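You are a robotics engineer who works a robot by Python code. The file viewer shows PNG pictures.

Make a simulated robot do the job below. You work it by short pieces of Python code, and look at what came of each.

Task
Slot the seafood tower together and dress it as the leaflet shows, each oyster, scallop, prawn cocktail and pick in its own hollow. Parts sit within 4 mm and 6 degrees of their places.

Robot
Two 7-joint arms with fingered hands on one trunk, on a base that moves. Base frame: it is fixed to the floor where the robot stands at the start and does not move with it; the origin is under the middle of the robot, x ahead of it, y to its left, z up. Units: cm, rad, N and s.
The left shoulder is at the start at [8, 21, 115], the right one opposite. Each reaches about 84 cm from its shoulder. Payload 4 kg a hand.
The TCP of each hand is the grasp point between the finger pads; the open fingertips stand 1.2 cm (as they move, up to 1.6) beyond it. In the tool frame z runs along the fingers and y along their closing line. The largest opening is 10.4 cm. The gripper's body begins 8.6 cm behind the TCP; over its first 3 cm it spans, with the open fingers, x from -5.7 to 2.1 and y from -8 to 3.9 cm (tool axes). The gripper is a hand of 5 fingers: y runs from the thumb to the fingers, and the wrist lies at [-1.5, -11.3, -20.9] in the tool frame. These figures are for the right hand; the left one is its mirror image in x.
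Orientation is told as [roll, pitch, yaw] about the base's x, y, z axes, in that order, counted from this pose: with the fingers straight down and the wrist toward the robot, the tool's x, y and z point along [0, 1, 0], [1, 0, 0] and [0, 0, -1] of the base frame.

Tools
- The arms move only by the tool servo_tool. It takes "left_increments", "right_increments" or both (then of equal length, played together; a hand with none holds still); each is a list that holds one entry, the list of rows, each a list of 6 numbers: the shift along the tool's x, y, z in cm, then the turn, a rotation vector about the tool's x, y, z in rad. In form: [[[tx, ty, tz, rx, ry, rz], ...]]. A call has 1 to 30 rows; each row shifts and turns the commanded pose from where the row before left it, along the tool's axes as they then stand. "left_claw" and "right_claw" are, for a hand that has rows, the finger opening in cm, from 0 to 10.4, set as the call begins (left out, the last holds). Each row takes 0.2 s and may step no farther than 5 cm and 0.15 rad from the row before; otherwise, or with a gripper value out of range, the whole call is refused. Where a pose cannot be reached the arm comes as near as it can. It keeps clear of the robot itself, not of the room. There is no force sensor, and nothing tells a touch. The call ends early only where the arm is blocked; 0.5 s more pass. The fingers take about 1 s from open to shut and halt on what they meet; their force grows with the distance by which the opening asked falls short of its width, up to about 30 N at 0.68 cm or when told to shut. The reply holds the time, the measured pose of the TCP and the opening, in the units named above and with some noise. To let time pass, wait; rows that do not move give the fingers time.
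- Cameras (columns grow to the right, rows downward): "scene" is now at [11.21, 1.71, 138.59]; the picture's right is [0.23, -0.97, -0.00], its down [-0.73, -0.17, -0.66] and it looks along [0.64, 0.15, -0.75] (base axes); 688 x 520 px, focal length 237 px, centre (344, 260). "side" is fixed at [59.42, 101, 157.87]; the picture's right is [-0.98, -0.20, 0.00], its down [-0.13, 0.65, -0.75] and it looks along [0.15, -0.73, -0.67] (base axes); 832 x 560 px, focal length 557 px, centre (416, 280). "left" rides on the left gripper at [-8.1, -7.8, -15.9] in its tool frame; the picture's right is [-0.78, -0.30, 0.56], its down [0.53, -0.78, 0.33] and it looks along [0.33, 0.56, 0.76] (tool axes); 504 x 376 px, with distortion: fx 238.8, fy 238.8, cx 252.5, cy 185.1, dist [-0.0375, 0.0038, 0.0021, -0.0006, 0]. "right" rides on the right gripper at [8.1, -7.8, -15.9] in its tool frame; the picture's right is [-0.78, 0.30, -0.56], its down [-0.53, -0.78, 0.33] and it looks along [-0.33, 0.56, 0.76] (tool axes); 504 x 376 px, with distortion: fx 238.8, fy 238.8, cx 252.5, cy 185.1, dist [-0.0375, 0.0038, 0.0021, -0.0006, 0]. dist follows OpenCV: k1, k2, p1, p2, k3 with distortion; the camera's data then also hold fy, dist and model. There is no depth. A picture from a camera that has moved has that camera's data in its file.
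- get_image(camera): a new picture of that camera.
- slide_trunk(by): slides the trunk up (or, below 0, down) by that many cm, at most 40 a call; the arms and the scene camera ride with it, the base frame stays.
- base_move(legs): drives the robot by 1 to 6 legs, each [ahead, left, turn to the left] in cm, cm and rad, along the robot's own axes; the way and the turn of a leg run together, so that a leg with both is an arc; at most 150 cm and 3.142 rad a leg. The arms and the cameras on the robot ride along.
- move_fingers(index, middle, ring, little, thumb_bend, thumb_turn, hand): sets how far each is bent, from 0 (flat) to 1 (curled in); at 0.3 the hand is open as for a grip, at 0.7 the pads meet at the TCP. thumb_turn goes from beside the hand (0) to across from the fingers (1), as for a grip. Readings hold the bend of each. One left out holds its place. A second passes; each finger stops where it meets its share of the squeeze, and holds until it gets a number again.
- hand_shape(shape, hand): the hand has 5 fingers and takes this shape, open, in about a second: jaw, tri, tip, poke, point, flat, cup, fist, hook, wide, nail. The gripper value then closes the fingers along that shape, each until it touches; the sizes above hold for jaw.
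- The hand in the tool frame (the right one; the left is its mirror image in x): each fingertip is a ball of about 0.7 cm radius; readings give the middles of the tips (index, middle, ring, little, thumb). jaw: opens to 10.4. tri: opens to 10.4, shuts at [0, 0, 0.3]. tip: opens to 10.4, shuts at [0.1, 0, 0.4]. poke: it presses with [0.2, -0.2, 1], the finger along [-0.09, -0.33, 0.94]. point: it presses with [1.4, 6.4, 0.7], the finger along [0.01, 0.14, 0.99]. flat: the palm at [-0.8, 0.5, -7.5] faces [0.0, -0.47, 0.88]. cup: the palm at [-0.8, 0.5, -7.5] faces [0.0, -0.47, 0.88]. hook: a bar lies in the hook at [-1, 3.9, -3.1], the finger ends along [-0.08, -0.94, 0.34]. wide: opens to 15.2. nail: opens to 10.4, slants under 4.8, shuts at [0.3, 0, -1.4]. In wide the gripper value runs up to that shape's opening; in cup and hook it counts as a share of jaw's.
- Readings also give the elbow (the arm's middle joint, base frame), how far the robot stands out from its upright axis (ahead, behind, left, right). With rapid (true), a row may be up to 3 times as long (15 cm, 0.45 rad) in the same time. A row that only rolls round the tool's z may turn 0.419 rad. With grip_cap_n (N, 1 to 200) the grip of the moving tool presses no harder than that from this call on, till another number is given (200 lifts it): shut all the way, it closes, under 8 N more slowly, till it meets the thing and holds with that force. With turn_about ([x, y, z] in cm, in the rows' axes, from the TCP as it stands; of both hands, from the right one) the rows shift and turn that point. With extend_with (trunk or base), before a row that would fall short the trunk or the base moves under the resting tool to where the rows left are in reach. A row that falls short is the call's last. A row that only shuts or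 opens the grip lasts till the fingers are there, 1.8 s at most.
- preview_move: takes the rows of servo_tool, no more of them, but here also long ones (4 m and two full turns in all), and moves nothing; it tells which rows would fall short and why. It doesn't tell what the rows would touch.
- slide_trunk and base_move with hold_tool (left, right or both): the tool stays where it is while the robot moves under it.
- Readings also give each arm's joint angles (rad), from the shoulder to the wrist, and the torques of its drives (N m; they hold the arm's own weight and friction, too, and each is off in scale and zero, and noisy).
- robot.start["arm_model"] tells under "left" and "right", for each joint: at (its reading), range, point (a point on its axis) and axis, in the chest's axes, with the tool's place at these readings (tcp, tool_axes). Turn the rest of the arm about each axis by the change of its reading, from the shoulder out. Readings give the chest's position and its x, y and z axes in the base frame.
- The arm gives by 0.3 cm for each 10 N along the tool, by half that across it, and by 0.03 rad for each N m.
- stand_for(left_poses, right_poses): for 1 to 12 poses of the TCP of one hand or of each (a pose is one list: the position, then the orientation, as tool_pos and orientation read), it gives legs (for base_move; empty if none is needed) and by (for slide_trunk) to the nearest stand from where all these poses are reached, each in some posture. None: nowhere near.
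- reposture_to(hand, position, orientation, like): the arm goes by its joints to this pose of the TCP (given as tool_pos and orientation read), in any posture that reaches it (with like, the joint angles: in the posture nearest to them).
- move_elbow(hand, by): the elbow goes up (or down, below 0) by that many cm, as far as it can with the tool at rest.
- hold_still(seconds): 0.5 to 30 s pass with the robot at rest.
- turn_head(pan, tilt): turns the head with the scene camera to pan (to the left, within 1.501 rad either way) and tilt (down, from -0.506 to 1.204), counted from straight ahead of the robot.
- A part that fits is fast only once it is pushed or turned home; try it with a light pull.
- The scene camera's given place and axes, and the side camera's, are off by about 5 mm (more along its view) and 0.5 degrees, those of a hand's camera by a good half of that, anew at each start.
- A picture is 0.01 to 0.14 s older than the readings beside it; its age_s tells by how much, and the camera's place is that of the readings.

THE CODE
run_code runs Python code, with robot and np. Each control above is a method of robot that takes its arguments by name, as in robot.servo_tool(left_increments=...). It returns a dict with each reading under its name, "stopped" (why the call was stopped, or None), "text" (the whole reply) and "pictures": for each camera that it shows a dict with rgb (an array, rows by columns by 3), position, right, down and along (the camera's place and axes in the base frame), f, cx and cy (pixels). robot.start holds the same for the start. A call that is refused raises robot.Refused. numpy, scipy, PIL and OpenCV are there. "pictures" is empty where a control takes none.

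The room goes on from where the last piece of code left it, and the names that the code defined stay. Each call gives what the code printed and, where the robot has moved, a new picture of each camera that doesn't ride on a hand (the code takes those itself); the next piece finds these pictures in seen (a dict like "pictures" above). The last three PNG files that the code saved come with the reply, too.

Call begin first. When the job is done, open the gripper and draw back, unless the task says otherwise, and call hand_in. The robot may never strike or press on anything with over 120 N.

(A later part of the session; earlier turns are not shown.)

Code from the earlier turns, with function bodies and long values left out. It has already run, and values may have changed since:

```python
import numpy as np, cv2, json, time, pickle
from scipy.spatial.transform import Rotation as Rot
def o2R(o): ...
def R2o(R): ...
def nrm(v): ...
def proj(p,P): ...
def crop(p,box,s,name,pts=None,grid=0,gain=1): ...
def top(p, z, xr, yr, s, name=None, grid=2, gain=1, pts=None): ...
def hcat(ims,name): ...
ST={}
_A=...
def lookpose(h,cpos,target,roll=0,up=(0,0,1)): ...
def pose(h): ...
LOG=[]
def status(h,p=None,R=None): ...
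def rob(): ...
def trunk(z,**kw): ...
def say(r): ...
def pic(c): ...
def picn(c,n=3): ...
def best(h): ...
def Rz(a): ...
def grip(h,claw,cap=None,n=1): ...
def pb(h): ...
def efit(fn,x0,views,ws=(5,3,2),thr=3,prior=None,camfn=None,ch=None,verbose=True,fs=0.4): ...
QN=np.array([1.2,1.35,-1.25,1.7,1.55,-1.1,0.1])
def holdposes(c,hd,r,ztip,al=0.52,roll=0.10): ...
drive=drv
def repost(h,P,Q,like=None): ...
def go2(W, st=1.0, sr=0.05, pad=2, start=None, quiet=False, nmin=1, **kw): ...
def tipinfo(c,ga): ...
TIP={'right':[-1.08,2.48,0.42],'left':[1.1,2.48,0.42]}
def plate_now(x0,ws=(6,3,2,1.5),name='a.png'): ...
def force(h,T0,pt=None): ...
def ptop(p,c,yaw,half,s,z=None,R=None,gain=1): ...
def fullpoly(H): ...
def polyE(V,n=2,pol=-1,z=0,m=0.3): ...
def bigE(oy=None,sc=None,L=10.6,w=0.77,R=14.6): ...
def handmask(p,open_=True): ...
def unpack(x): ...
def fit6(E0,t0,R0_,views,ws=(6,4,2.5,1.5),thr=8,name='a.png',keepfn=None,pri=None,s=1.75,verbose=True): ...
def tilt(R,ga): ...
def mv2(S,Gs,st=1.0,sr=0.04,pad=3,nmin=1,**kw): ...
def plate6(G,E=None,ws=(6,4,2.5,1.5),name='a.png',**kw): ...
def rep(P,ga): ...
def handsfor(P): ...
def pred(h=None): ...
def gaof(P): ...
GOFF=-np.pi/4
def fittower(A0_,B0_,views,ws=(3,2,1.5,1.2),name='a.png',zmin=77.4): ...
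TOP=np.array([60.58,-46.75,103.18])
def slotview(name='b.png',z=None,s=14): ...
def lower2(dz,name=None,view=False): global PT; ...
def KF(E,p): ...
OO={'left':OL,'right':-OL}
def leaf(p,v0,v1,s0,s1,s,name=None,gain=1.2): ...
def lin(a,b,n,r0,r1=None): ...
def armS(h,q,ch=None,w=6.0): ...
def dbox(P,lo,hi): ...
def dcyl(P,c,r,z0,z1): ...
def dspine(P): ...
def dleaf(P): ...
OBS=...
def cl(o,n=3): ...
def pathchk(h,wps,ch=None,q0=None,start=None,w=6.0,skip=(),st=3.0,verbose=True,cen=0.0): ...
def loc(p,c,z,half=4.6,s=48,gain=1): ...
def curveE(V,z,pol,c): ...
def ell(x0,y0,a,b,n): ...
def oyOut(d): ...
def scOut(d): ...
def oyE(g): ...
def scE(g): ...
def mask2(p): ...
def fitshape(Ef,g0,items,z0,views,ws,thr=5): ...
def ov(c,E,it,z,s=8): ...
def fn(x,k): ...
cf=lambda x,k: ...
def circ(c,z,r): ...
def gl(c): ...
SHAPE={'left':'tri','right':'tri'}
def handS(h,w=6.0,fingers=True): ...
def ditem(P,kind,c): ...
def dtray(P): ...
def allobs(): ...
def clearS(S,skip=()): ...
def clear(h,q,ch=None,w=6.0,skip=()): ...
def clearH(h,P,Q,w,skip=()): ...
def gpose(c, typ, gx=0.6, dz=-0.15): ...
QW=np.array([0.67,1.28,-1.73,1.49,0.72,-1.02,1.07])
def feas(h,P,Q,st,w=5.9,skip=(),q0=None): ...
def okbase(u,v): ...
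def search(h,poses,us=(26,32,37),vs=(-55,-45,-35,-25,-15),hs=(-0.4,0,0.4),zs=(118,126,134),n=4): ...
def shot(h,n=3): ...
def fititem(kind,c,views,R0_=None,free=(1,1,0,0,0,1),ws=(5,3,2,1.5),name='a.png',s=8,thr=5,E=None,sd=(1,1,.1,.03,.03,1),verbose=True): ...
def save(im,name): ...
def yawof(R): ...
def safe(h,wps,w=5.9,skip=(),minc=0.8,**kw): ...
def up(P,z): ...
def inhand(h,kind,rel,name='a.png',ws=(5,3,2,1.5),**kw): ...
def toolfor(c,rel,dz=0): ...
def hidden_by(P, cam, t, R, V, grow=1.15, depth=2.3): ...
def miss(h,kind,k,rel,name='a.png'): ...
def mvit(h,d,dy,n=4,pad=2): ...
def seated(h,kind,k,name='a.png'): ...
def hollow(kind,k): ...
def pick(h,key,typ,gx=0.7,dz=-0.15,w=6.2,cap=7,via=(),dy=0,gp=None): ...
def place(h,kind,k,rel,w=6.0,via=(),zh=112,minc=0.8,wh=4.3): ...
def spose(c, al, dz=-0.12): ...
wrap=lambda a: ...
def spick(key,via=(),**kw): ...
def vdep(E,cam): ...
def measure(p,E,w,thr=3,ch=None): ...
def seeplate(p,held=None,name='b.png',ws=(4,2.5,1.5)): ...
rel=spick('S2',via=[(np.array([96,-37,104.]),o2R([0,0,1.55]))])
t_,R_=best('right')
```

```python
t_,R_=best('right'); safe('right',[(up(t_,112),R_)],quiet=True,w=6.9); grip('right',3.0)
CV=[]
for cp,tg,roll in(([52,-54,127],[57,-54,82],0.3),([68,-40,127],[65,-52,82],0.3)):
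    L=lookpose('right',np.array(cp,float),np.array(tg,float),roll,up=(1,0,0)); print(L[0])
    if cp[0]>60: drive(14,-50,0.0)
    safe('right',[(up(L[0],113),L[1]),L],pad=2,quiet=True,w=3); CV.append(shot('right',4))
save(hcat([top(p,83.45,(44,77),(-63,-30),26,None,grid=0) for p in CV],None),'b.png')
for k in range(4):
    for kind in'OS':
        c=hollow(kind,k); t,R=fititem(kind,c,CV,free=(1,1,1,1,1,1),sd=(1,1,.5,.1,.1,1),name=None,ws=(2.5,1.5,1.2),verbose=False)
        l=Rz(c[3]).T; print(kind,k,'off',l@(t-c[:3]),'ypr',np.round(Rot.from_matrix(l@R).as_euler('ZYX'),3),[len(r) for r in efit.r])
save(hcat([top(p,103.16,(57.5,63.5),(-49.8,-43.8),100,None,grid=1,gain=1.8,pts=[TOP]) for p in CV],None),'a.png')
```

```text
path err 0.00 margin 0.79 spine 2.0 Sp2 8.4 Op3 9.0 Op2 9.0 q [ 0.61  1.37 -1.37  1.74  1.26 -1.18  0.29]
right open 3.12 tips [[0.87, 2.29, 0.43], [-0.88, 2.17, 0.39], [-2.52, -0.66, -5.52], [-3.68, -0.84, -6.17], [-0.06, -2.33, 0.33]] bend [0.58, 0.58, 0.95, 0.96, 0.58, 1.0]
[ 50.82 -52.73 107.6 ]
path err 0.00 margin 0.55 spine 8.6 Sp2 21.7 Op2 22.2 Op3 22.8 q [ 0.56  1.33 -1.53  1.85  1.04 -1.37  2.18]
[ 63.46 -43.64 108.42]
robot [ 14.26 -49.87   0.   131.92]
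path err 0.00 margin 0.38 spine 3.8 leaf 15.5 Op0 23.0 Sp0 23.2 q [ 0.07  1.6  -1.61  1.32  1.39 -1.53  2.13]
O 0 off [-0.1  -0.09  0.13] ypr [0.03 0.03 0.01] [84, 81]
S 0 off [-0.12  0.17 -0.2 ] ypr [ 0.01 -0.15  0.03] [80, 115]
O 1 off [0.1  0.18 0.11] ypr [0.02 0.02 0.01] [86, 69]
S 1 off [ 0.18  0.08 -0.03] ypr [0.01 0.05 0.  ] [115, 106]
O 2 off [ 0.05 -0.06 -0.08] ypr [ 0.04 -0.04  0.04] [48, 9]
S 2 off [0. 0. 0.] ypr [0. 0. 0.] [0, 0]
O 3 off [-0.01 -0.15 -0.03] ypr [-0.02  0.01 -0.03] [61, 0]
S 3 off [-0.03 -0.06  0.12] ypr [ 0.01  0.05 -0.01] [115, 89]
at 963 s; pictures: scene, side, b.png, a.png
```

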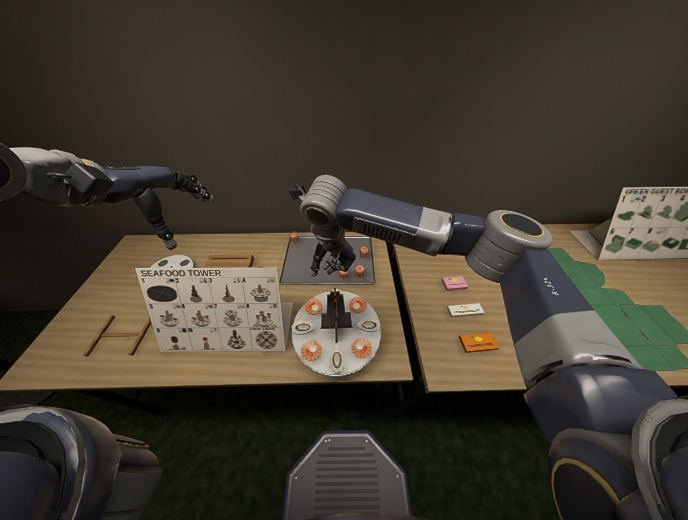

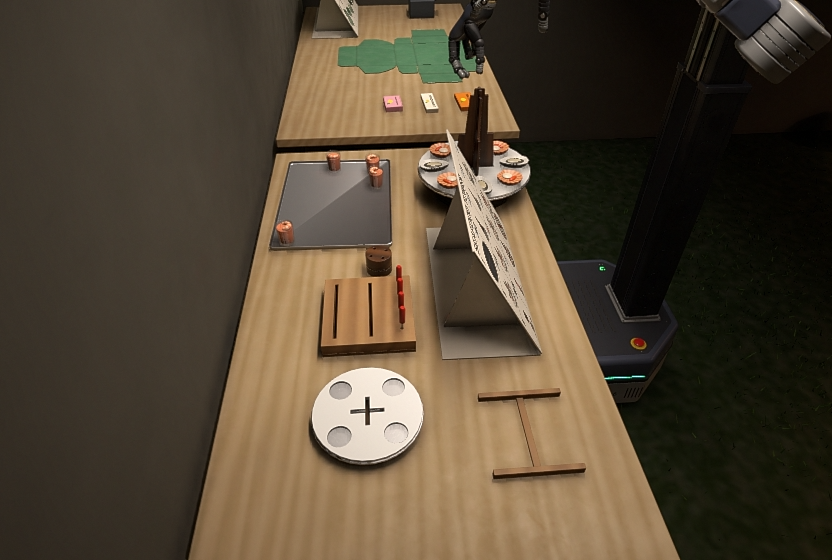

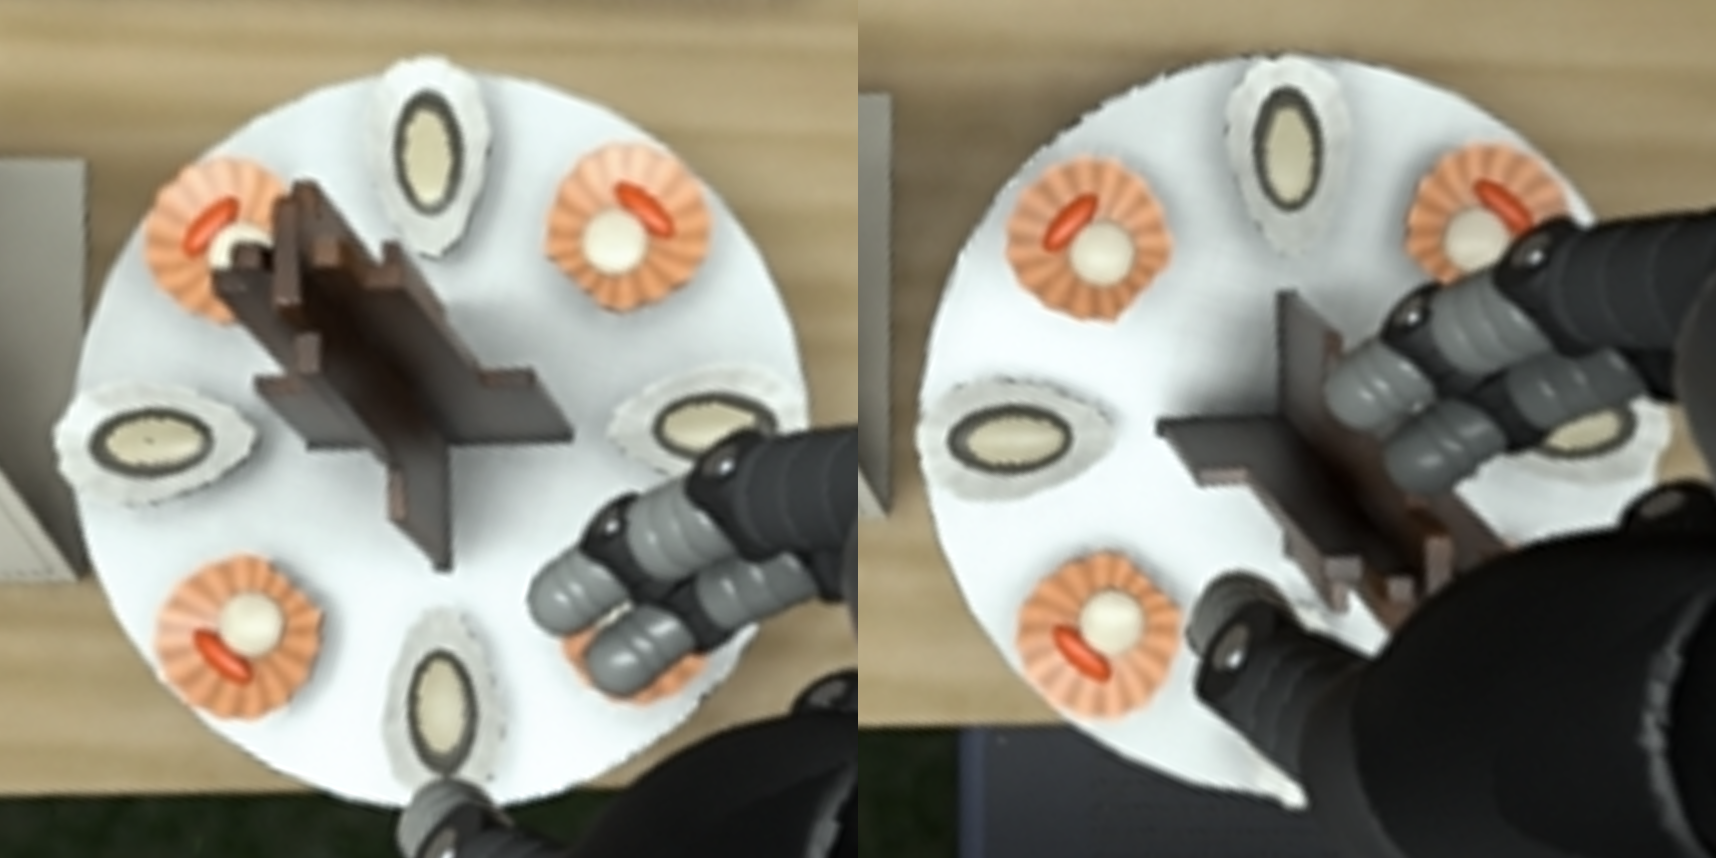

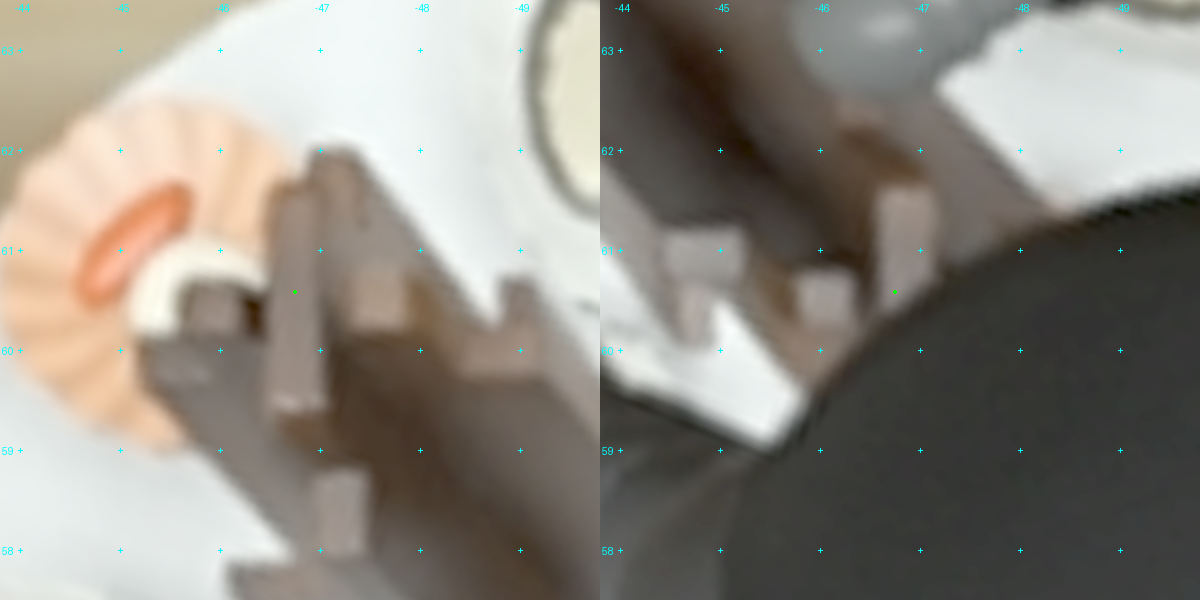

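```python
import subprocess
P,Q=pb('right'); print(rob())
print(pathchk('right',[(P+[-2,0,10],Q)],w=3)[:2])
safe('right',[(P+[-2,0,10],Q)],w=3,pad=1,minc=0.5)
print(TIP, OO, GOFF)
ps=pic('side'); crop(ps,None,1.6,'a.png')
```

```text
right best [ 63.45 -43.67 108.46] [0.1424, 0.4609, -0.8081]
[ 14.09 -49.89   0.   132.12]
path err 0.00 margin 0.17 spine 5.9 leaf 16.7 Op0 25.6 Sp0 25.7 q [ 0.06  1.64 -1.3   1.34  1.35 -1.84  2.12]
(np.float64(7.133197352050589e-08), np.float64(0.17019616169131502))
path err 0.00 margin 0.33 spine 5.9 leaf 16.7 Op0 25.6 Sp0 25.7 q [ 0.08  1.8  -1.5   1.34  1.56 -1.68  2.14]
right pos [ 61.44 -43.65 118.6 ] ori [0.145, 0.459, -0.809] open 3.10 err [-0.01  0.02  0.14] 0.004 q [ 0.07  1.66 -1.34  1.36  1.39 -1.8   2.14] elb [ 51.89 -74.97 135.28] t 965
{'right': [-1.08, 2.48, 0.42], 'left': [1.1, 2.48, 0.42]} {'left': array([-0.73,  0.69,  0.  ]), 'right': array([ 0.73, -0.69, -0.  ])} -0.7853981633974483
at 965 s; pictures: scene, side, a.png
```

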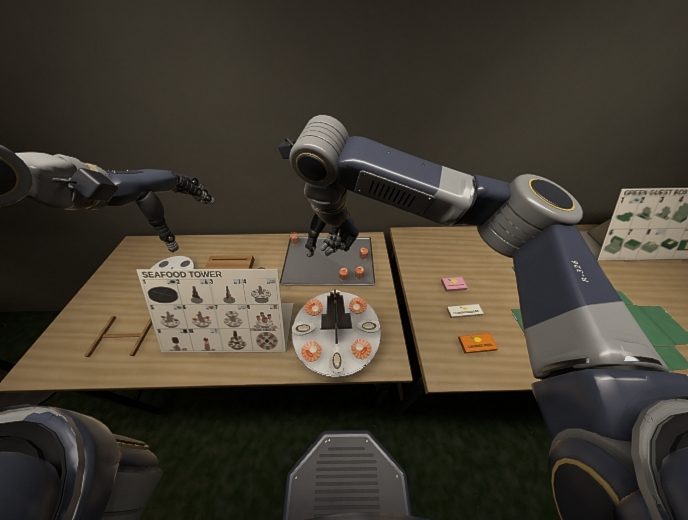

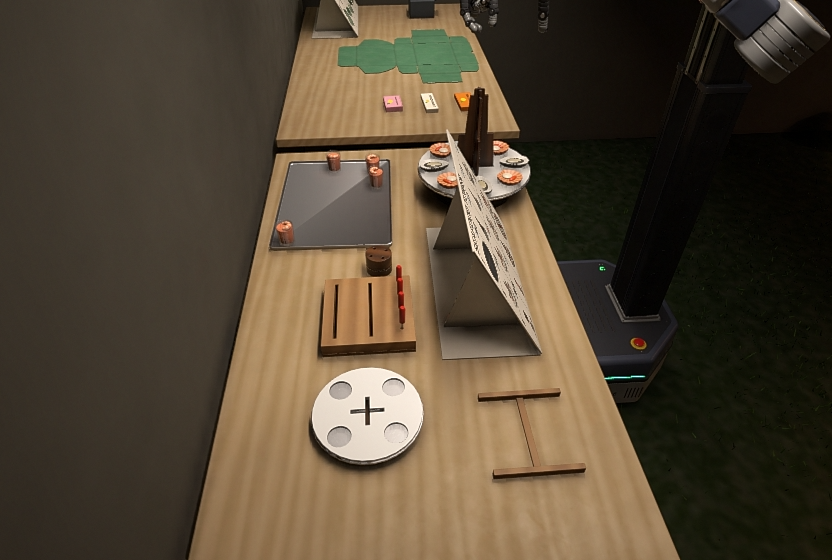

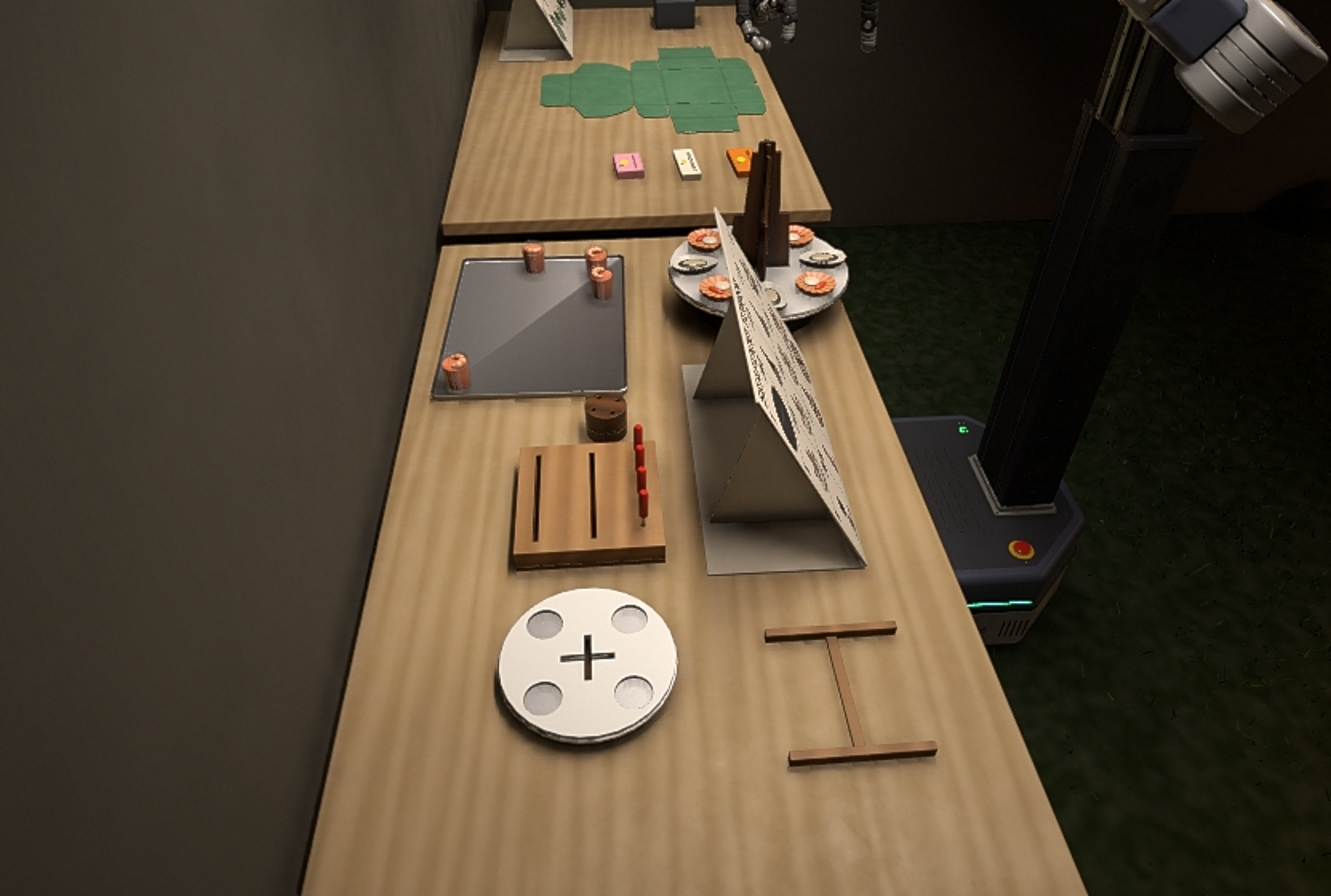

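```python
upv=nrm([15,0,26]); nl=np.array([-upv[2],0,upv[0]]); o=np.array([55.2,0,75.5])
def bestleaf(v,s):
    X=o+[0,v,0]+upv*s; out=[]
    for p in LOG:
        q=proj(p,[X,X+[0,1,0],X+upv]); H,W=p['rgb'].shape[:2]
        if 30<q[0,0]<W-30 and 30<q[0,1]<H-30 and (np.array(p['position'])-X)@nl>3:
            a=q[1]-q[0]; b=q[2]-q[0]; out.append((np.sqrt(abs(a[0]*b[1]-a[1]*b[0])),p['id']))
    return sorted(out)[::-1][:5]
for v,s in((6,5),(-4,5),(-14,5),(-24,5),(-14,14),(-24,14)): print(v,s,[(round(a,1),b) for a,b in bestleaf(v,s)])
```

```text
6 5 [(np.float64(13.0), 162), (np.float64(12.3), 166), (np.float64(12.1), 168), (np.float64(11.9), 170), (np.float64(11.6), 172)]
-4 5 [(np.float64(7.2), 12), (np.float64(7.0), 19), (np.float64(6.5), 210), (np.float64(6.4), 11), (np.float64(6.2), 16)]
-14 5 [(np.float64(9.2), 85), (np.float64(9.2), 83), (np.float64(9.2), 81), (np.float64(9.2), 79), (np.float64(9.2), 69)]
-24 5 [(np.float64(13.2), 271), (np.float64(13.2), 269), (np.float64(12.6), 292), (np.float64(12.5), 291), (np.float64(12.4), 290)]
-14 14 [(np.float64(12.5), 61), (np.float64(12.5), 63), (np.float64(12.5), 59), (np.float64(12.5), 56), (np.float64(12.5), 65)]
-24 14 [(np.float64(19.5), 257), (np.float64(17.6), 292), (np.float64(17.5), 291), (np.float64(17.3), 290), (np.float64(16.9), 289)]
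at 965 s; pictures: none, as the robot has not moved
```

```python
save(leaf(LOG[12],12,-30,0,30,40),'a.png')
X=o+[0,-9,0]+upv*9
for roll in(0,0.4,-0.4,0.8,-0.8):
    P,Q=lookpose('left',X+nl*26,X,roll,up=(0,0,1)); r=feas('left',P,Q,(14.1,-49.9,0,132)); r2=feas('left',P,Q,(-5,-20,0,132)); print(roll,P,R2o(Q),cl(clearH('left',P,Q,10)),r and (r[1],r[3]), r2 and (r2[1],r2[3]))
```

```text
0 [51.99 -9.23 83.65] [-0.76 -0.41  0.33] leaf 2.3 table 5.6 big 22.8 (np.float64(0.04621306474361542), array([ 1.82,  0.97, -2.4 ,  1.03,  0.36,  0.81,  1.22])) (np.float64(0.97863934430069), array([ 0.89,  0.17, -1.14,  1.08, -0.6 ,  0.15,  1.44]))
0.4 [52.09 -7.83 83.81] [-0.38 -0.46 -0.03] leaf 2.3 table 5.4 rack 22.8 (np.float64(0.07120514607210349), array([ 1.8 ,  1.05, -2.34,  1.1 ,  0.15,  0.71,  1.07])) (np.float64(0.82953254982993), array([ 1.04,  0.47, -1.64,  1.17, -0.41, -0.05,  1.3 ]))
-0.4 [ 52.18 -10.59  83.97] [-1.08 -0.25  0.64] leaf 2.3 table 6.8 big 19.7 None (np.float64(0.9597575903115674), array([ 0.77,  0.15, -1.14,  0.99,  0.55,  0.3 ,  0.72]))
0.8 [52.45 -6.62 84.44] [-0.01 -0.39 -0.39] leaf 2.3 table 6.4 big 22.5 (np.float64(0.11181097684765251), array([ 1.76,  1.15, -2.33,  1.22,  0.02,  0.57,  0.89])) (np.float64(0.7427094706854096), array([ 0.93,  0.74, -1.82,  1.24, -0.1 , -0.22,  0.99]))
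-0.8 [ 52.61 -11.7   84.73] [-1.33 -0.01  0.87] leaf 2.3 table 5.5 big 17.4 None (np.float64(0.0), array([ 1.87, -0.34, -1.57,  0.92, -0.62,  0.43,  1.59]))
at 965 s; pictures: a.png
```

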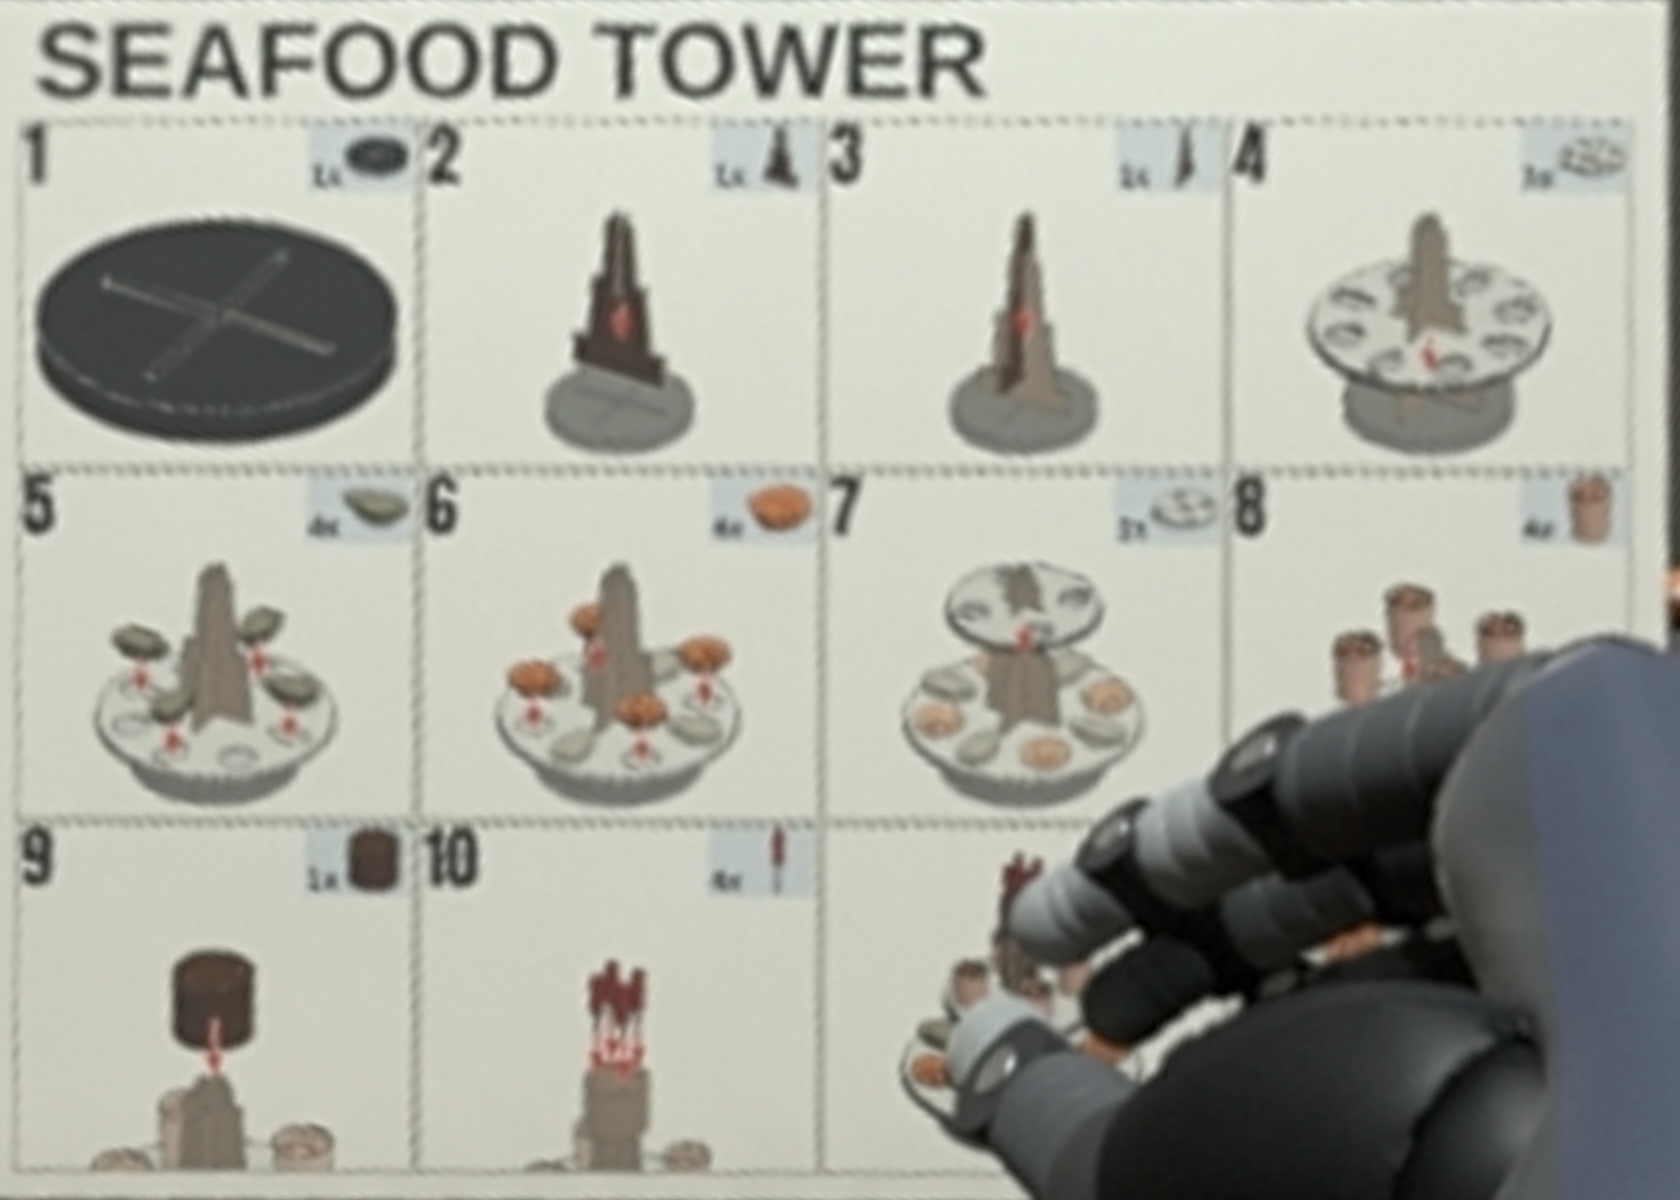

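```python
SHAPE['left']=SHAPE['right']='jaw'
SMc=np.array([88.70,24.66,77.37])
print(QW,QN)
OBS['panel']=lambda P:dbox(P,[46,86,92],[71,95,140])
for ga in(-0.785,-0.5,0,0.5,0.785):
    for al in(0.52,0.62,0.72):
        G=holdposes(SMc,ga,10.5,75.7,al); print(ga,al,[cl(clearH(h,*G[h],3.56,('table',)),2) for h in('right','left')],'wrist gap %.1f'%np.linalg.norm((G['left'][0]+G['left'][1]@[1.5,-11.3,-20.9])-(G['right'][0]+G['right'][1]@[-1.5,-11.3,-20.9])))
print(okbase(30,30),okbase(35,0),okbase(38,10),okbase(33,25))
print(_A['left']['pt'],_A['left']['rg'])
print({k:v for k,v in ST.items() if 'trunk' in k or 'stand' in k})
```

```text
[ 0.67  1.28 -1.73  1.49  0.72 -1.02  1.07] [ 1.2   1.35 -1.25  1.7   1.55 -1.1   0.1 ]
-0.785 0.52 ['rack 2.5 leaf 4.4', 'wall 12.7 rack 17.7'] wrist gap 18.3
-0.785 0.62 ['rack 2.3 leaf 4.1', 'wall 11.3 rack 17.9'] wrist gap 23.3
-0.785 0.72 ['rack 2.0 leaf 3.0', 'wall 9.8 rack 18.2'] wrist gap 28.4
-0.5 0.52 ['rack 0.6 leaf 4.1', 'wall 13.6 rack 18.9'] wrist gap 18.3
-0.5 0.62 ['rack 0.3 leaf 3.6', 'wall 12.6 rack 19.2'] wrist gap 23.3
-0.5 0.72 ['rack 0.1 leaf 3.2', 'wall 11.6 rack 19.5'] wrist gap 28.4
0 0.52 ['rack -0.5 leaf 9.7', 'wall 17.3 rack 20.1'] wrist gap 18.3
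0 0.62 ['rack -0.7 leaf 9.6', 'wall 17.3 rack 20.4'] wrist gap 23.3
0 0.72 ['rack -0.9 leaf 9.2', 'wall 17.2 rack 20.7'] wrist gap 28.4
0.5 0.52 ['rack 0.1 wall 13.6', 'leaf 17.6 rack 19.7'] wrist gap 18.3
0.5 0.62 ['rack -0.4 wall 12.6', 'leaf 19.0 rack 20.0'] wrist gap 23.3
0.5 0.72 ['rack -0.7 wall 11.7', 'rack 20.3 leaf 20.6'] wrist gap 28.4
0.785 0.52 ['rack 0.9 wall 12.7', 'leaf 14.9 rack 18.9'] wrist gap 18.3
0.785 0.62 ['rack 0.4 wall 11.3', 'leaf 15.7 rack 19.1'] wrist gap 23.3
0.785 0.72 ['rack -0.0 wall 9.8', 'leaf 16.8 rack 19.3'] wrist gap 28.4
True True True True
[[  7.68  21.14   7.01]
 [  7.7   21.14   0.01]
 [ 12.97  15.75  -4.91]
 [ 23.94   3.21 -17.85]
 [ 26.66   6.13  -8.89]
 [ 35.72   9.9    8.99]
 [ 39.96   9.89   3.42]] [[-1.87  1.87]
 [-1.15  2.16]
 [-2.57  2.57]
 [ 0.03  2.57]
 [-2.86  2.86]
 [-2.01  2.01]
 [-3.    3.  ]]
{'trunk travel left (down, up)': [-69.4, 14.6], 'stands out': [54.9, 27.0, 57.4, 31.2]}
at 965 s; pictures: none, as the robot has not moved
```

```python
import time
def search2(Gs,us,vs,hs,zs,n=6,w=3.56):
    out=[]
    for u in us:
      for v in vs:
        if not okbase(u,v): continue
        for hd in hs:
          for z in zs:
            rs=[]
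            for G in Gs:
              for h in('right','left'):
                r=feas(h,*G[h],(u,v,hd,z),w=w)
                if r is None: break
                rs.append(r)
              if r is None: break
            else: out.append((min(r[0] for r in rs),(u,v,hd,z),rs))
    out.sort(key=lambda o:-o[0])
    for o in out[:n]: print(' ',o[1],'%.1f'%o[0],*['| m %.2f %s %s'%(r[1],cl(r[2],1),r[3]) for r in o[2][:2]])
    return out
t0=time.time()
for ga,al,us,vs,hs in((-0.785,0.58,(20,26,32),(24,32,44,56),(-0.8,-0.5,-0.25)),(0.785,0.55,(30,38),(-10,0,10,20),(0.3,0.6))):
    print(ga,al); G=holdposes(SMc,ga,10.5,75.7,al); o_=search2([G],us,vs,hs,(126,133,140),n=5); print(time.time()-t0)
```

```text
-0.785 0.58
  (32, 24, -0.5, 126) 0.6 | m 0.20 leaf -2.0 [-0.75  1.01 -0.58  0.28  0.39 -1.28  2.8 ] | m 0.85 wall 16.9 [ 0.93  0.96 -1.5   0.92  0.99 -1.16  1.36]
  (32, 24, -0.25, 133) 0.5 | m 0.17 leaf -1.6 [-0.54  0.78 -0.32  0.43  0.12 -1.22  2.84] | m 0.12 wall 16.9 [ 0.17  0.98 -1.3   0.16  1.2  -0.91  1.05]
  (32, 24, -0.25, 126) 0.2 | m 0.21 leaf -2.8 [-0.54  0.71 -0.18  0.76  0.01 -1.49  2.79] | m 0.57 wall 16.9 [ 0.42  1.03 -1.4   0.61  1.08 -1.11  1.27]
5.003056526184082
0.785 0.55
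  (38, 0, 0.6, 126) 7.7 | m 0.78 leaf 4.6 [ 0.41  0.93 -1.34  0.83  0.82 -1.23  1.86] | m 0.52 leaf 13.2 [-0.09  0.82 -0.93  0.78  0.5  -1.4   2.48]
  (38, 0, 0.6, 133) 7.6 | m 0.48 leaf 7.5 [ 0.25  0.88 -1.3   0.52  0.85 -1.02  1.76] | m 0.41 leaf 12.9 [-0.21  0.84 -0.97  0.45  0.59 -1.14  2.44]
  (38, 10, 0.6, 133) 7.3 | m 0.84 leaf 4.9 [ 0.7   0.77 -1.44  0.87  0.73 -1.08  1.71] | m 0.38 leaf 14.0 [-0.44  0.78 -0.77  0.5   0.42 -1.21  2.62]
  (38, 10, 0.3, 133) 7.3 | m 0.39 leaf 6.6 [ 0.04  0.91 -1.31  0.43  0.94 -0.98  1.57] | m 0.38 leaf 14.0 [-0.02  0.48 -0.63  0.93  0.15 -1.38  2.62]
  (38, 10, 0.3, 126) 6.1 | m 0.73 leaf 2.4 [ 0.22  0.97 -1.36  0.76  0.89 -1.18  1.69] | m 0.39 leaf 14.1 [ 0.03  0.49 -0.65  1.17  0.15 -1.61  2.61]
10.020045518875122
at 965 s; pictures: none, as the robot has not moved
```

```python
print(ST['right_bend'],ST['left_bend'],ST['right_fingertips'])
src=open('/workdir/c2.py').read().split('ITEMS={}')[0].replace("SHAPE={'left':'tri','right':'tri'}","").replace("'tri':((0.85","'cra':((0.7,0.3),(-1.1,0.4),(-2.8,0)),'tri':((0.85").replace("(0 if sh=='jaw' else 0.1)","(0 if sh in('jaw','cra') else 0.1)")
exec(src); SHAPE['left']=SHAPE['right']='cra'
for al in(0.58,0.65,0.72):
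    G=holdposes(SMc,0.8,10.45,75.7,al); print(al,[cl(clearH(h,*G[h],3.56),3) for h in('right','left')])
AL=0.65
G=holdposes(SMc,0.8,10.45,75.7,AL)
o_=search2([G],(35,38),(-2,4,10),(0.5,0.7),(126,131),n=5)
Gt=holdposes(TOP,0.811,8.7,90.7,AL)
print([cl(clearH(h,*Gt[h],3.56),3) for h in('right','left')])
o2_=search2([Gt],(14,20,26),(-90,-84),(0.6,0.8),(126,132),n=5)
```

```text
[0.59, 0.58, 0.95, 0.96, 0.58, 1.0] [0.3, 0.3, 0.3, 0.31, 0.33, 0.97] [[0.9, 2.2, 0.43], [-0.75, 2.23, 0.43], [-2.52, -0.73, -5.45], [-3.55, -0.84, -6.08], [-0.06, -2.33, 0.33]]
0.58 ['table 0.1 rack 1.7 wall 11.8', 'table 0.1 leaf 15.2 rack 18.9']
0.65 ['table 0.1 rack 1.4 wall 10.8', 'table 0.1 leaf 15.8 rack 19.0']
0.72 ['table 0.1 rack 1.2 wall 9.8', 'table 0.1 leaf 16.6 rack 19.2']
  (38, -2, 0.5, 126) 8.0 | m 0.50 leaf 5.1 [ 0.14  1.01 -1.27  0.53  1.03 -1.14  1.67] | m 0.57 leaf 14.4 [ 0.21  0.71 -0.97  0.98  0.5  -1.39  2.43]
  (38, 4, 0.5, 131) 8.0 | m 0.55 leaf 6.3 [ 0.29  0.9  -1.32  0.58  0.99 -1.05  1.6 ] | m 0.50 leaf 14.8 [-0.    0.62 -0.82  0.86  0.38 -1.28  2.5 ]
  (38, 4, 0.7, 131) 8.0 | m 0.82 leaf 5.6 [ 0.72  0.82 -1.41  0.85  0.88 -1.11  1.67] | m 0.52 leaf 14.7 [-0.31  0.82 -0.91  0.56  0.58 -1.16  2.48]
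  (38, -2, 0.7, 126) 8.0 | m 0.80 leaf 5.0 [ 0.56  0.93 -1.35  0.85  0.93 -1.2   1.78] | m 0.61 leaf 14.2 [-0.13  0.88 -1.    0.69  0.65 -1.28  2.4 ]
  (38, -2, 0.7, 131) 7.7 | m 0.61 leaf 7.1 [ 0.46  0.88 -1.32  0.65  0.94 -1.07  1.7 ] | m 0.42 leaf 13.8 [-0.22  0.88 -1.02  0.46  0.73 -1.1   2.34]
['spine 2.1 Sp3 6.5 Op3 7.4', 'spine 2.1 Sp1 6.5 Op2 7.4']
  (14, -90, 0.8, 126) 8.0 | m 0.56 spine 11.0 [ 0.23  1.25 -1.26  0.75  1.09 -1.45  2.04] | m 0.56 spine 11.0 [ 0.06  1.25 -1.2   0.66  1.03 -1.45  2.14]
  (14, -90, 0.8, 132) 8.0 | m 0.60 spine 11.0 [ 0.18  1.15 -1.22  0.63  1.01 -1.33  1.98] | m 0.50 spine 11.0 [-0.    1.16 -1.16  0.53  0.97 -1.33  2.08]
  (14, -84, 0.6, 132) 8.0 | m 0.62 spine 11.0 [ 0.05  1.15 -1.24  0.66  1.02 -1.33  1.94] | m 0.51 spine 11.0 [ 0.36  0.97 -1.17  1.05  0.79 -1.5   2.35]
  (14, -84, 0.8, 126) 8.0 | m 0.52 spine 11.0 [ 0.47  1.2  -1.35  1.06  1.1  -1.49  2.11] | m 0.49 spine 11.0 [ 0.06  1.18 -1.19  0.87  0.97 -1.52  2.32]
  (14, -84, 0.8, 132) 8.0 | m 0.61 spine 11.0 [ 0.43  1.07 -1.3   0.96  0.97 -1.4   2.05] | m 0.60 spine 11.0 [ 0.01  1.08 -1.14  0.77  0.87 -1.41  2.27]
at 965 s; pictures: none, as the robot has not moved
```

```python
trunk(144); drive(-5,-20,0.65)
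STP=(38,3,0.65)
def relto(G,st):
    # poses given for the stand st, moved to where the robot stands now
    x,y,a,z=rob(); D=Rz(a-st[2]); return {h:(np.r_[x,y,0]+D@(G[h][0]-np.r_[st[:2],0]),D@G[h][1]) for h in G}
Gh=holdposes(SMc,0.8,13,110,AL); Gn=relto(Gh,STP)
for h in('right','left'):
    r=feas(h,*Gn[h],tuple(rob()),w=3.56); print(h,Gn[h][0],r[1],r[3],cl(r[2],2),'now',np.array(ST[h+'_joint angles']),pose(h)[0])
```

```text
robot [ 14.1  -50.     0.   144.07]
robot [ -4.87 -19.8    0.66 143.97]
right [ 54.39  -4.74 111.93] 0.5490744480961105 [ 0.8   1.27 -1.48  1.24  1.24 -1.46  1.85] spine 30.5 leaf 32.1 now [ 0.07  1.66 -1.34  1.36  1.39 -1.8   2.14] [ 28.72  14.11 129.78]
left [ 38.06  10.82 111.94] 0.2969134781376097 [ 0.11  1.05 -1.15  1.25  0.85 -1.71  2.67] leaf 44.2 table 56.3 now [ 1.4   1.5  -1.01  1.85  1.62 -1.28  0.18] [ 14.27  32.6  138.39]
at 971 s; pictures: scene, side
```

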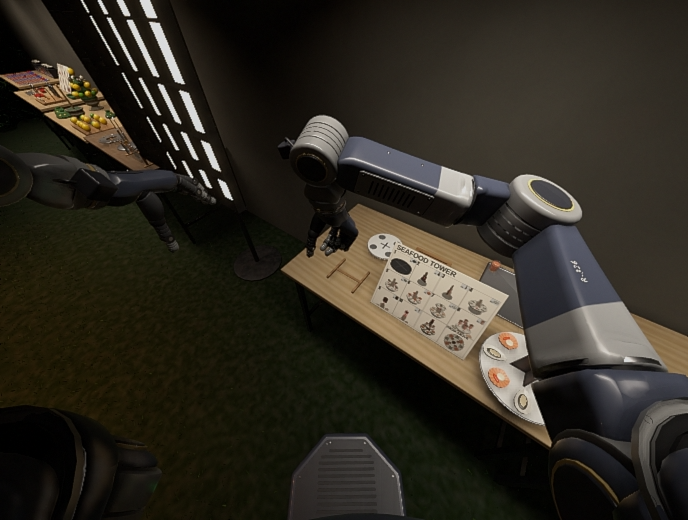

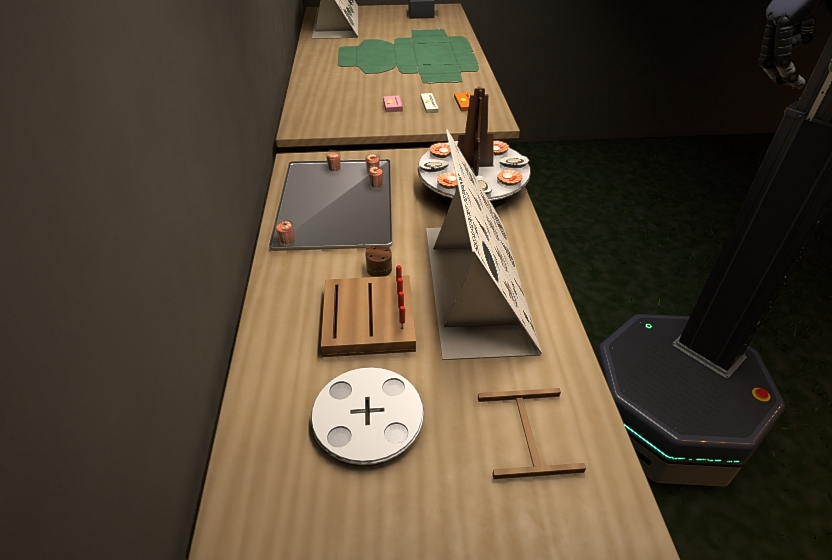

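```python
for h in('right','left'):
    say(robot.hand_shape(shape='jaw',hand=h))
    grip(h,3.56,14,1)
    say(robot.move_fingers(index=0.57,middle=0.57,ring=0.57,little=0.95,thumb_bend=0.48,thumb_turn=1.0,hand=h)); print(ST[h+'_fingertips'],ST[h+'_bend'])
Gn=relto(holdposes(SMc,0.8,13,116,AL),STP)
for h in('right','left'):
    r=feas(h,*Gn[h],tuple(rob()),w=3.56); print(h,r[1],r[3]); repost(h,*Gn[h],like=r[3])
```

```text
right open 3.66 tips [[0.59, 2.51, 0.41], [-1.09, 2.47, 0.43], [-2.78, 2.65, 0.05], [-4.28, 2.65, -1.25], [0.0, -2.57, 0.26]] bend [0.56, 0.57, 0.56, 0.57, 0.55, 1.0]
[[0.59, 2.51, 0.41], [-1.12, 2.59, 0.36], [-2.78, 2.65, 0.05], [-3.83, 0.23, -1.7], [-0.06, -3.65, 0.34]] [0.56, 0.56, 0.56, 0.74, 0.54, 1.0]
left open 3.53 tips [[-0.66, 2.45, 0.41], [1.07, 2.34, 0.41], [2.78, 2.46, 0.01], [4.35, 2.74, -1.22], [0.03, -2.54, 0.31]] bend [0.57, 0.57, 0.56, 0.56, 0.55, 1.0]
[[-0.53, 2.5, 0.35], [1.14, 2.43, 0.42], [2.79, 2.71, -0.04], [3.9, 0.2, -1.74], [0.05, -3.75, 0.3]] [0.56, 0.56, 0.56, 0.74, 0.54, 1.0]
right 0.5036522376007988 [ 0.81  1.44 -1.5   1.27  1.4  -1.5   1.88]
right pos [ 54.35  -4.67 117.98] ori [0.124, 0.648, -0.681] open 4.68 err [-0.1  -0.07  0.05] 0.005 q [ 0.8   1.4  -1.43  1.29  1.34 -1.56  1.88] elb [ 43.14 -37.84 138.64] t 983
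left 0.2472333267190776 [ 0.15  1.27 -1.25  1.3   1.09 -1.74  2.75]
left pos [ 38.1   11.12 117.94] ori [-0.123, 0.643, 2.307] open 4.71 err [-0.03  0.15  0.  ] 0.004 q [ 0.15  1.24 -1.2   1.31  1.04 -1.78  2.74] elb [  6.33  22.87 133.3 ] t 987
at 987 s; pictures: scene, side
```

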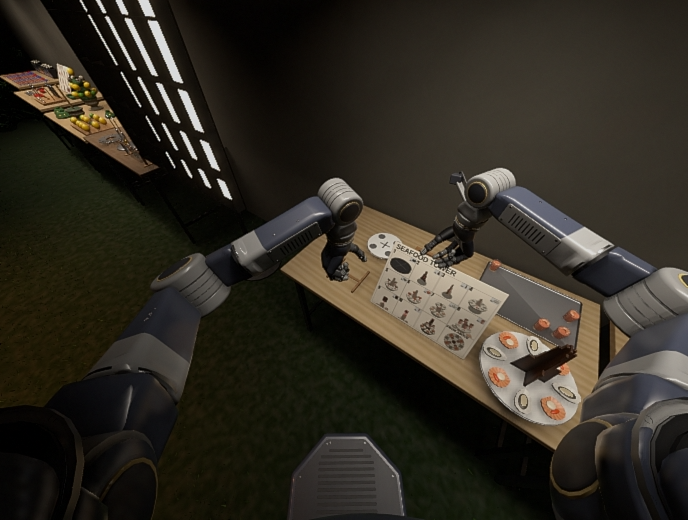

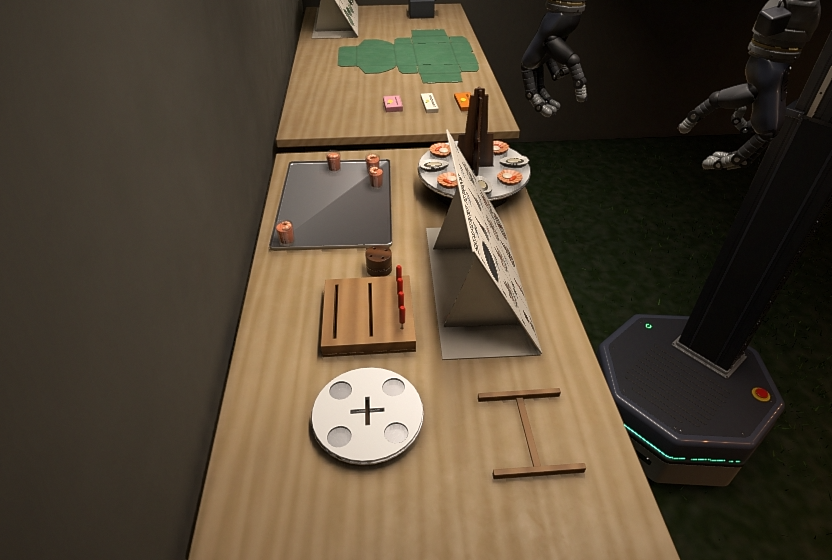

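```python
for h in('right','left'): print(ST[h+'_fingertips'],ST[h+'_bend'])
drive(20,-3,0.65); drive(*STP)
OO={'right':np.array([np.sin(0.8),-np.cos(0.8),0]),'left':np.array([-np.sin(0.8),np.cos(0.8),0])}
for h in OO: pb(h); print(cl(clear(h,np.array(ST[h+'_joint angles']),w=3.56)))
V=[picn('left',2),picn('right',2)]; hcat([crop(p,None,1.7,None) for p in V],'a.png')
```

```text
[[0.59, 2.51, 0.41], [-1.12, 2.59, 0.36], [-2.78, 2.65, 0.05], [-3.34, -1.32, -5.93], [-0.06, -3.65, 0.34]] [0.56, 0.56, 0.56, 0.95, 0.55, 1.0]
[[-0.53, 2.5, 0.35], [1.14, 2.43, 0.42], [2.79, 2.71, -0.04], [3.29, -1.3, -5.87], [0.05, -3.75, 0.3]] [0.56, 0.56, 0.56, 0.95, 0.55, 1.0]
robot [ 20.02  -2.85   0.65 143.56]
robot [ 38.21   3.19   0.65 143.64]
right best [ 97.5   17.5  117.83] [0.1224, 0.6491, -0.6965]
wall 9.2 leaf 29.5 rack 35.7
left best [ 81.27  33.4  117.96] [-0.1197, 0.6445, 2.2953]
leaf 25.9 wall 30.2 panel 33.1
at 993 s; pictures: scene, side, a.png
```

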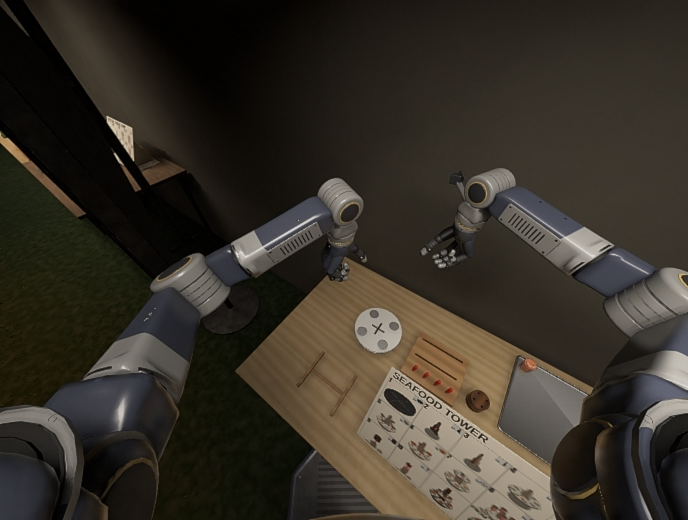

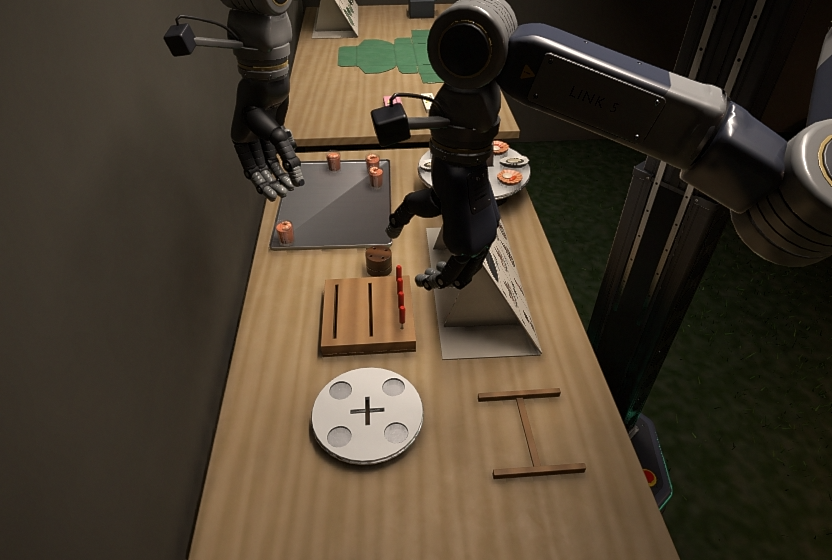

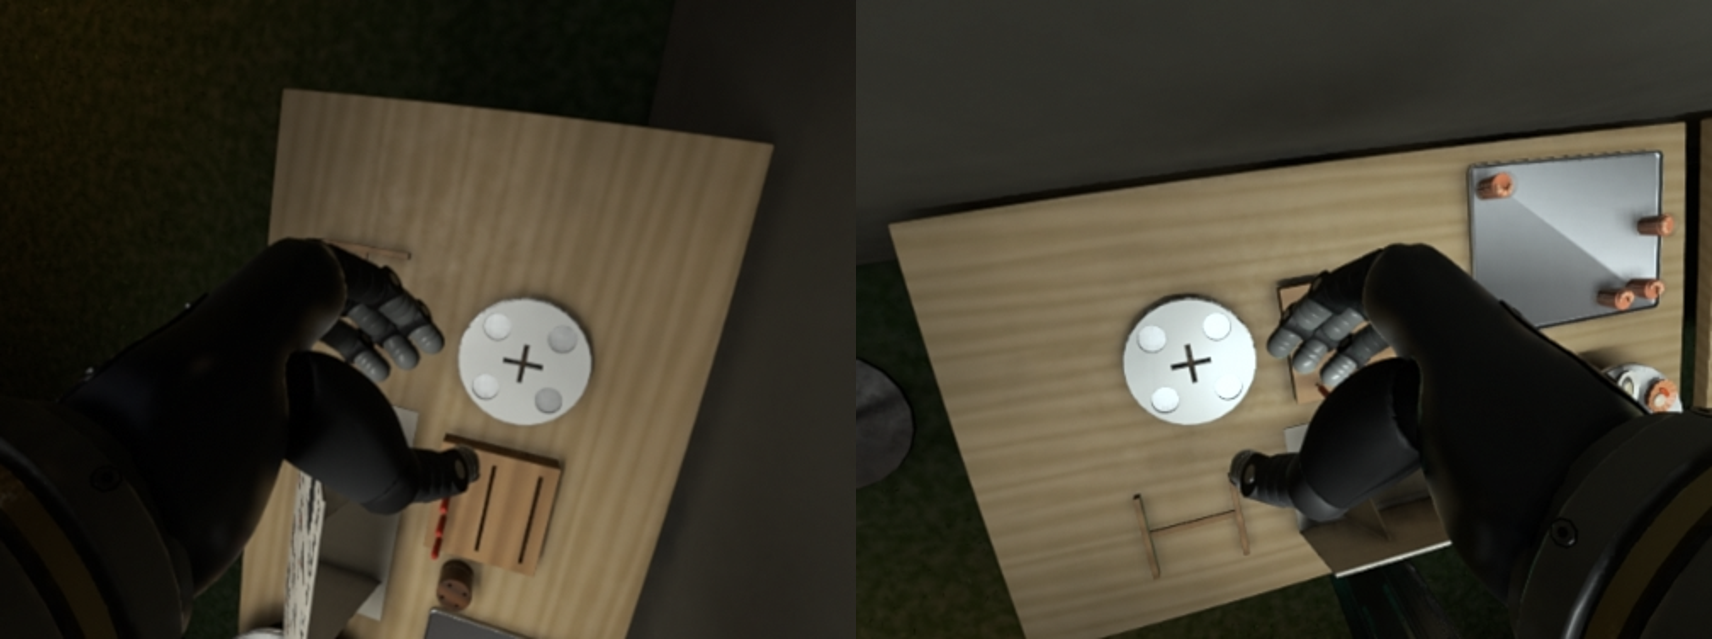

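```python
trunk(129.5)
G=holdposes(SMc,0.8,12,87,AL)
for h in OO: pathchk(h,[G[h]],w=3.56,cen=0.1)
go2([G],st=1.5)
for h in OO: print(cl(clear(h,np.array(ST[h+'_joint angles']),w=3.56)))
V=[picn('left',3),picn('right',3)]; hcat([crop(p,None,1.7,None) for p in V],'a.png')
hcat([ptop(p,SMc,0.015,11,38) for p in V],'b.png')
```

```text
robot [ 37.97   3.     0.65 129.64]
path err 0.00 margin 0.52 wall 9.2 rack 9.9 table 11.4 leaf 13.4 q [ 0.75  1.16 -1.6   1.12  1.18 -1.27  1.84]
path err 0.00 margin 0.27 table 11.4 leaf 18.4 rack 23.2 wall 29.3 q [ 0.04  0.89 -1.11  1.09  0.69 -1.54  2.6 ]
left pos [82.11 32.46 88.57] ori [-0.121, 0.644, 2.293] open 4.71 err [ 0.15 -0.01 -0.37] 0.006 q [ 0.1   1.01 -1.34  1.1   0.88 -1.45  2.69] elb [ 48.78  42.99 113.01] t 998
right pos [96.66 18.26 88.83] ori [0.123, 0.648, -0.695] open 4.68 err [-0.03  0.12 -0.1 ] 0.003 q [ 0.75  1.14 -1.58  1.13  1.16 -1.29  1.84] elb [ 83.35 -14.04 116.87] t 998
wall 10.0 rack 10.0 table 11.5
table 11.5 leaf 18.3 rack 23.1
at 998 s; pictures: scene, side, a.png, b.png
```

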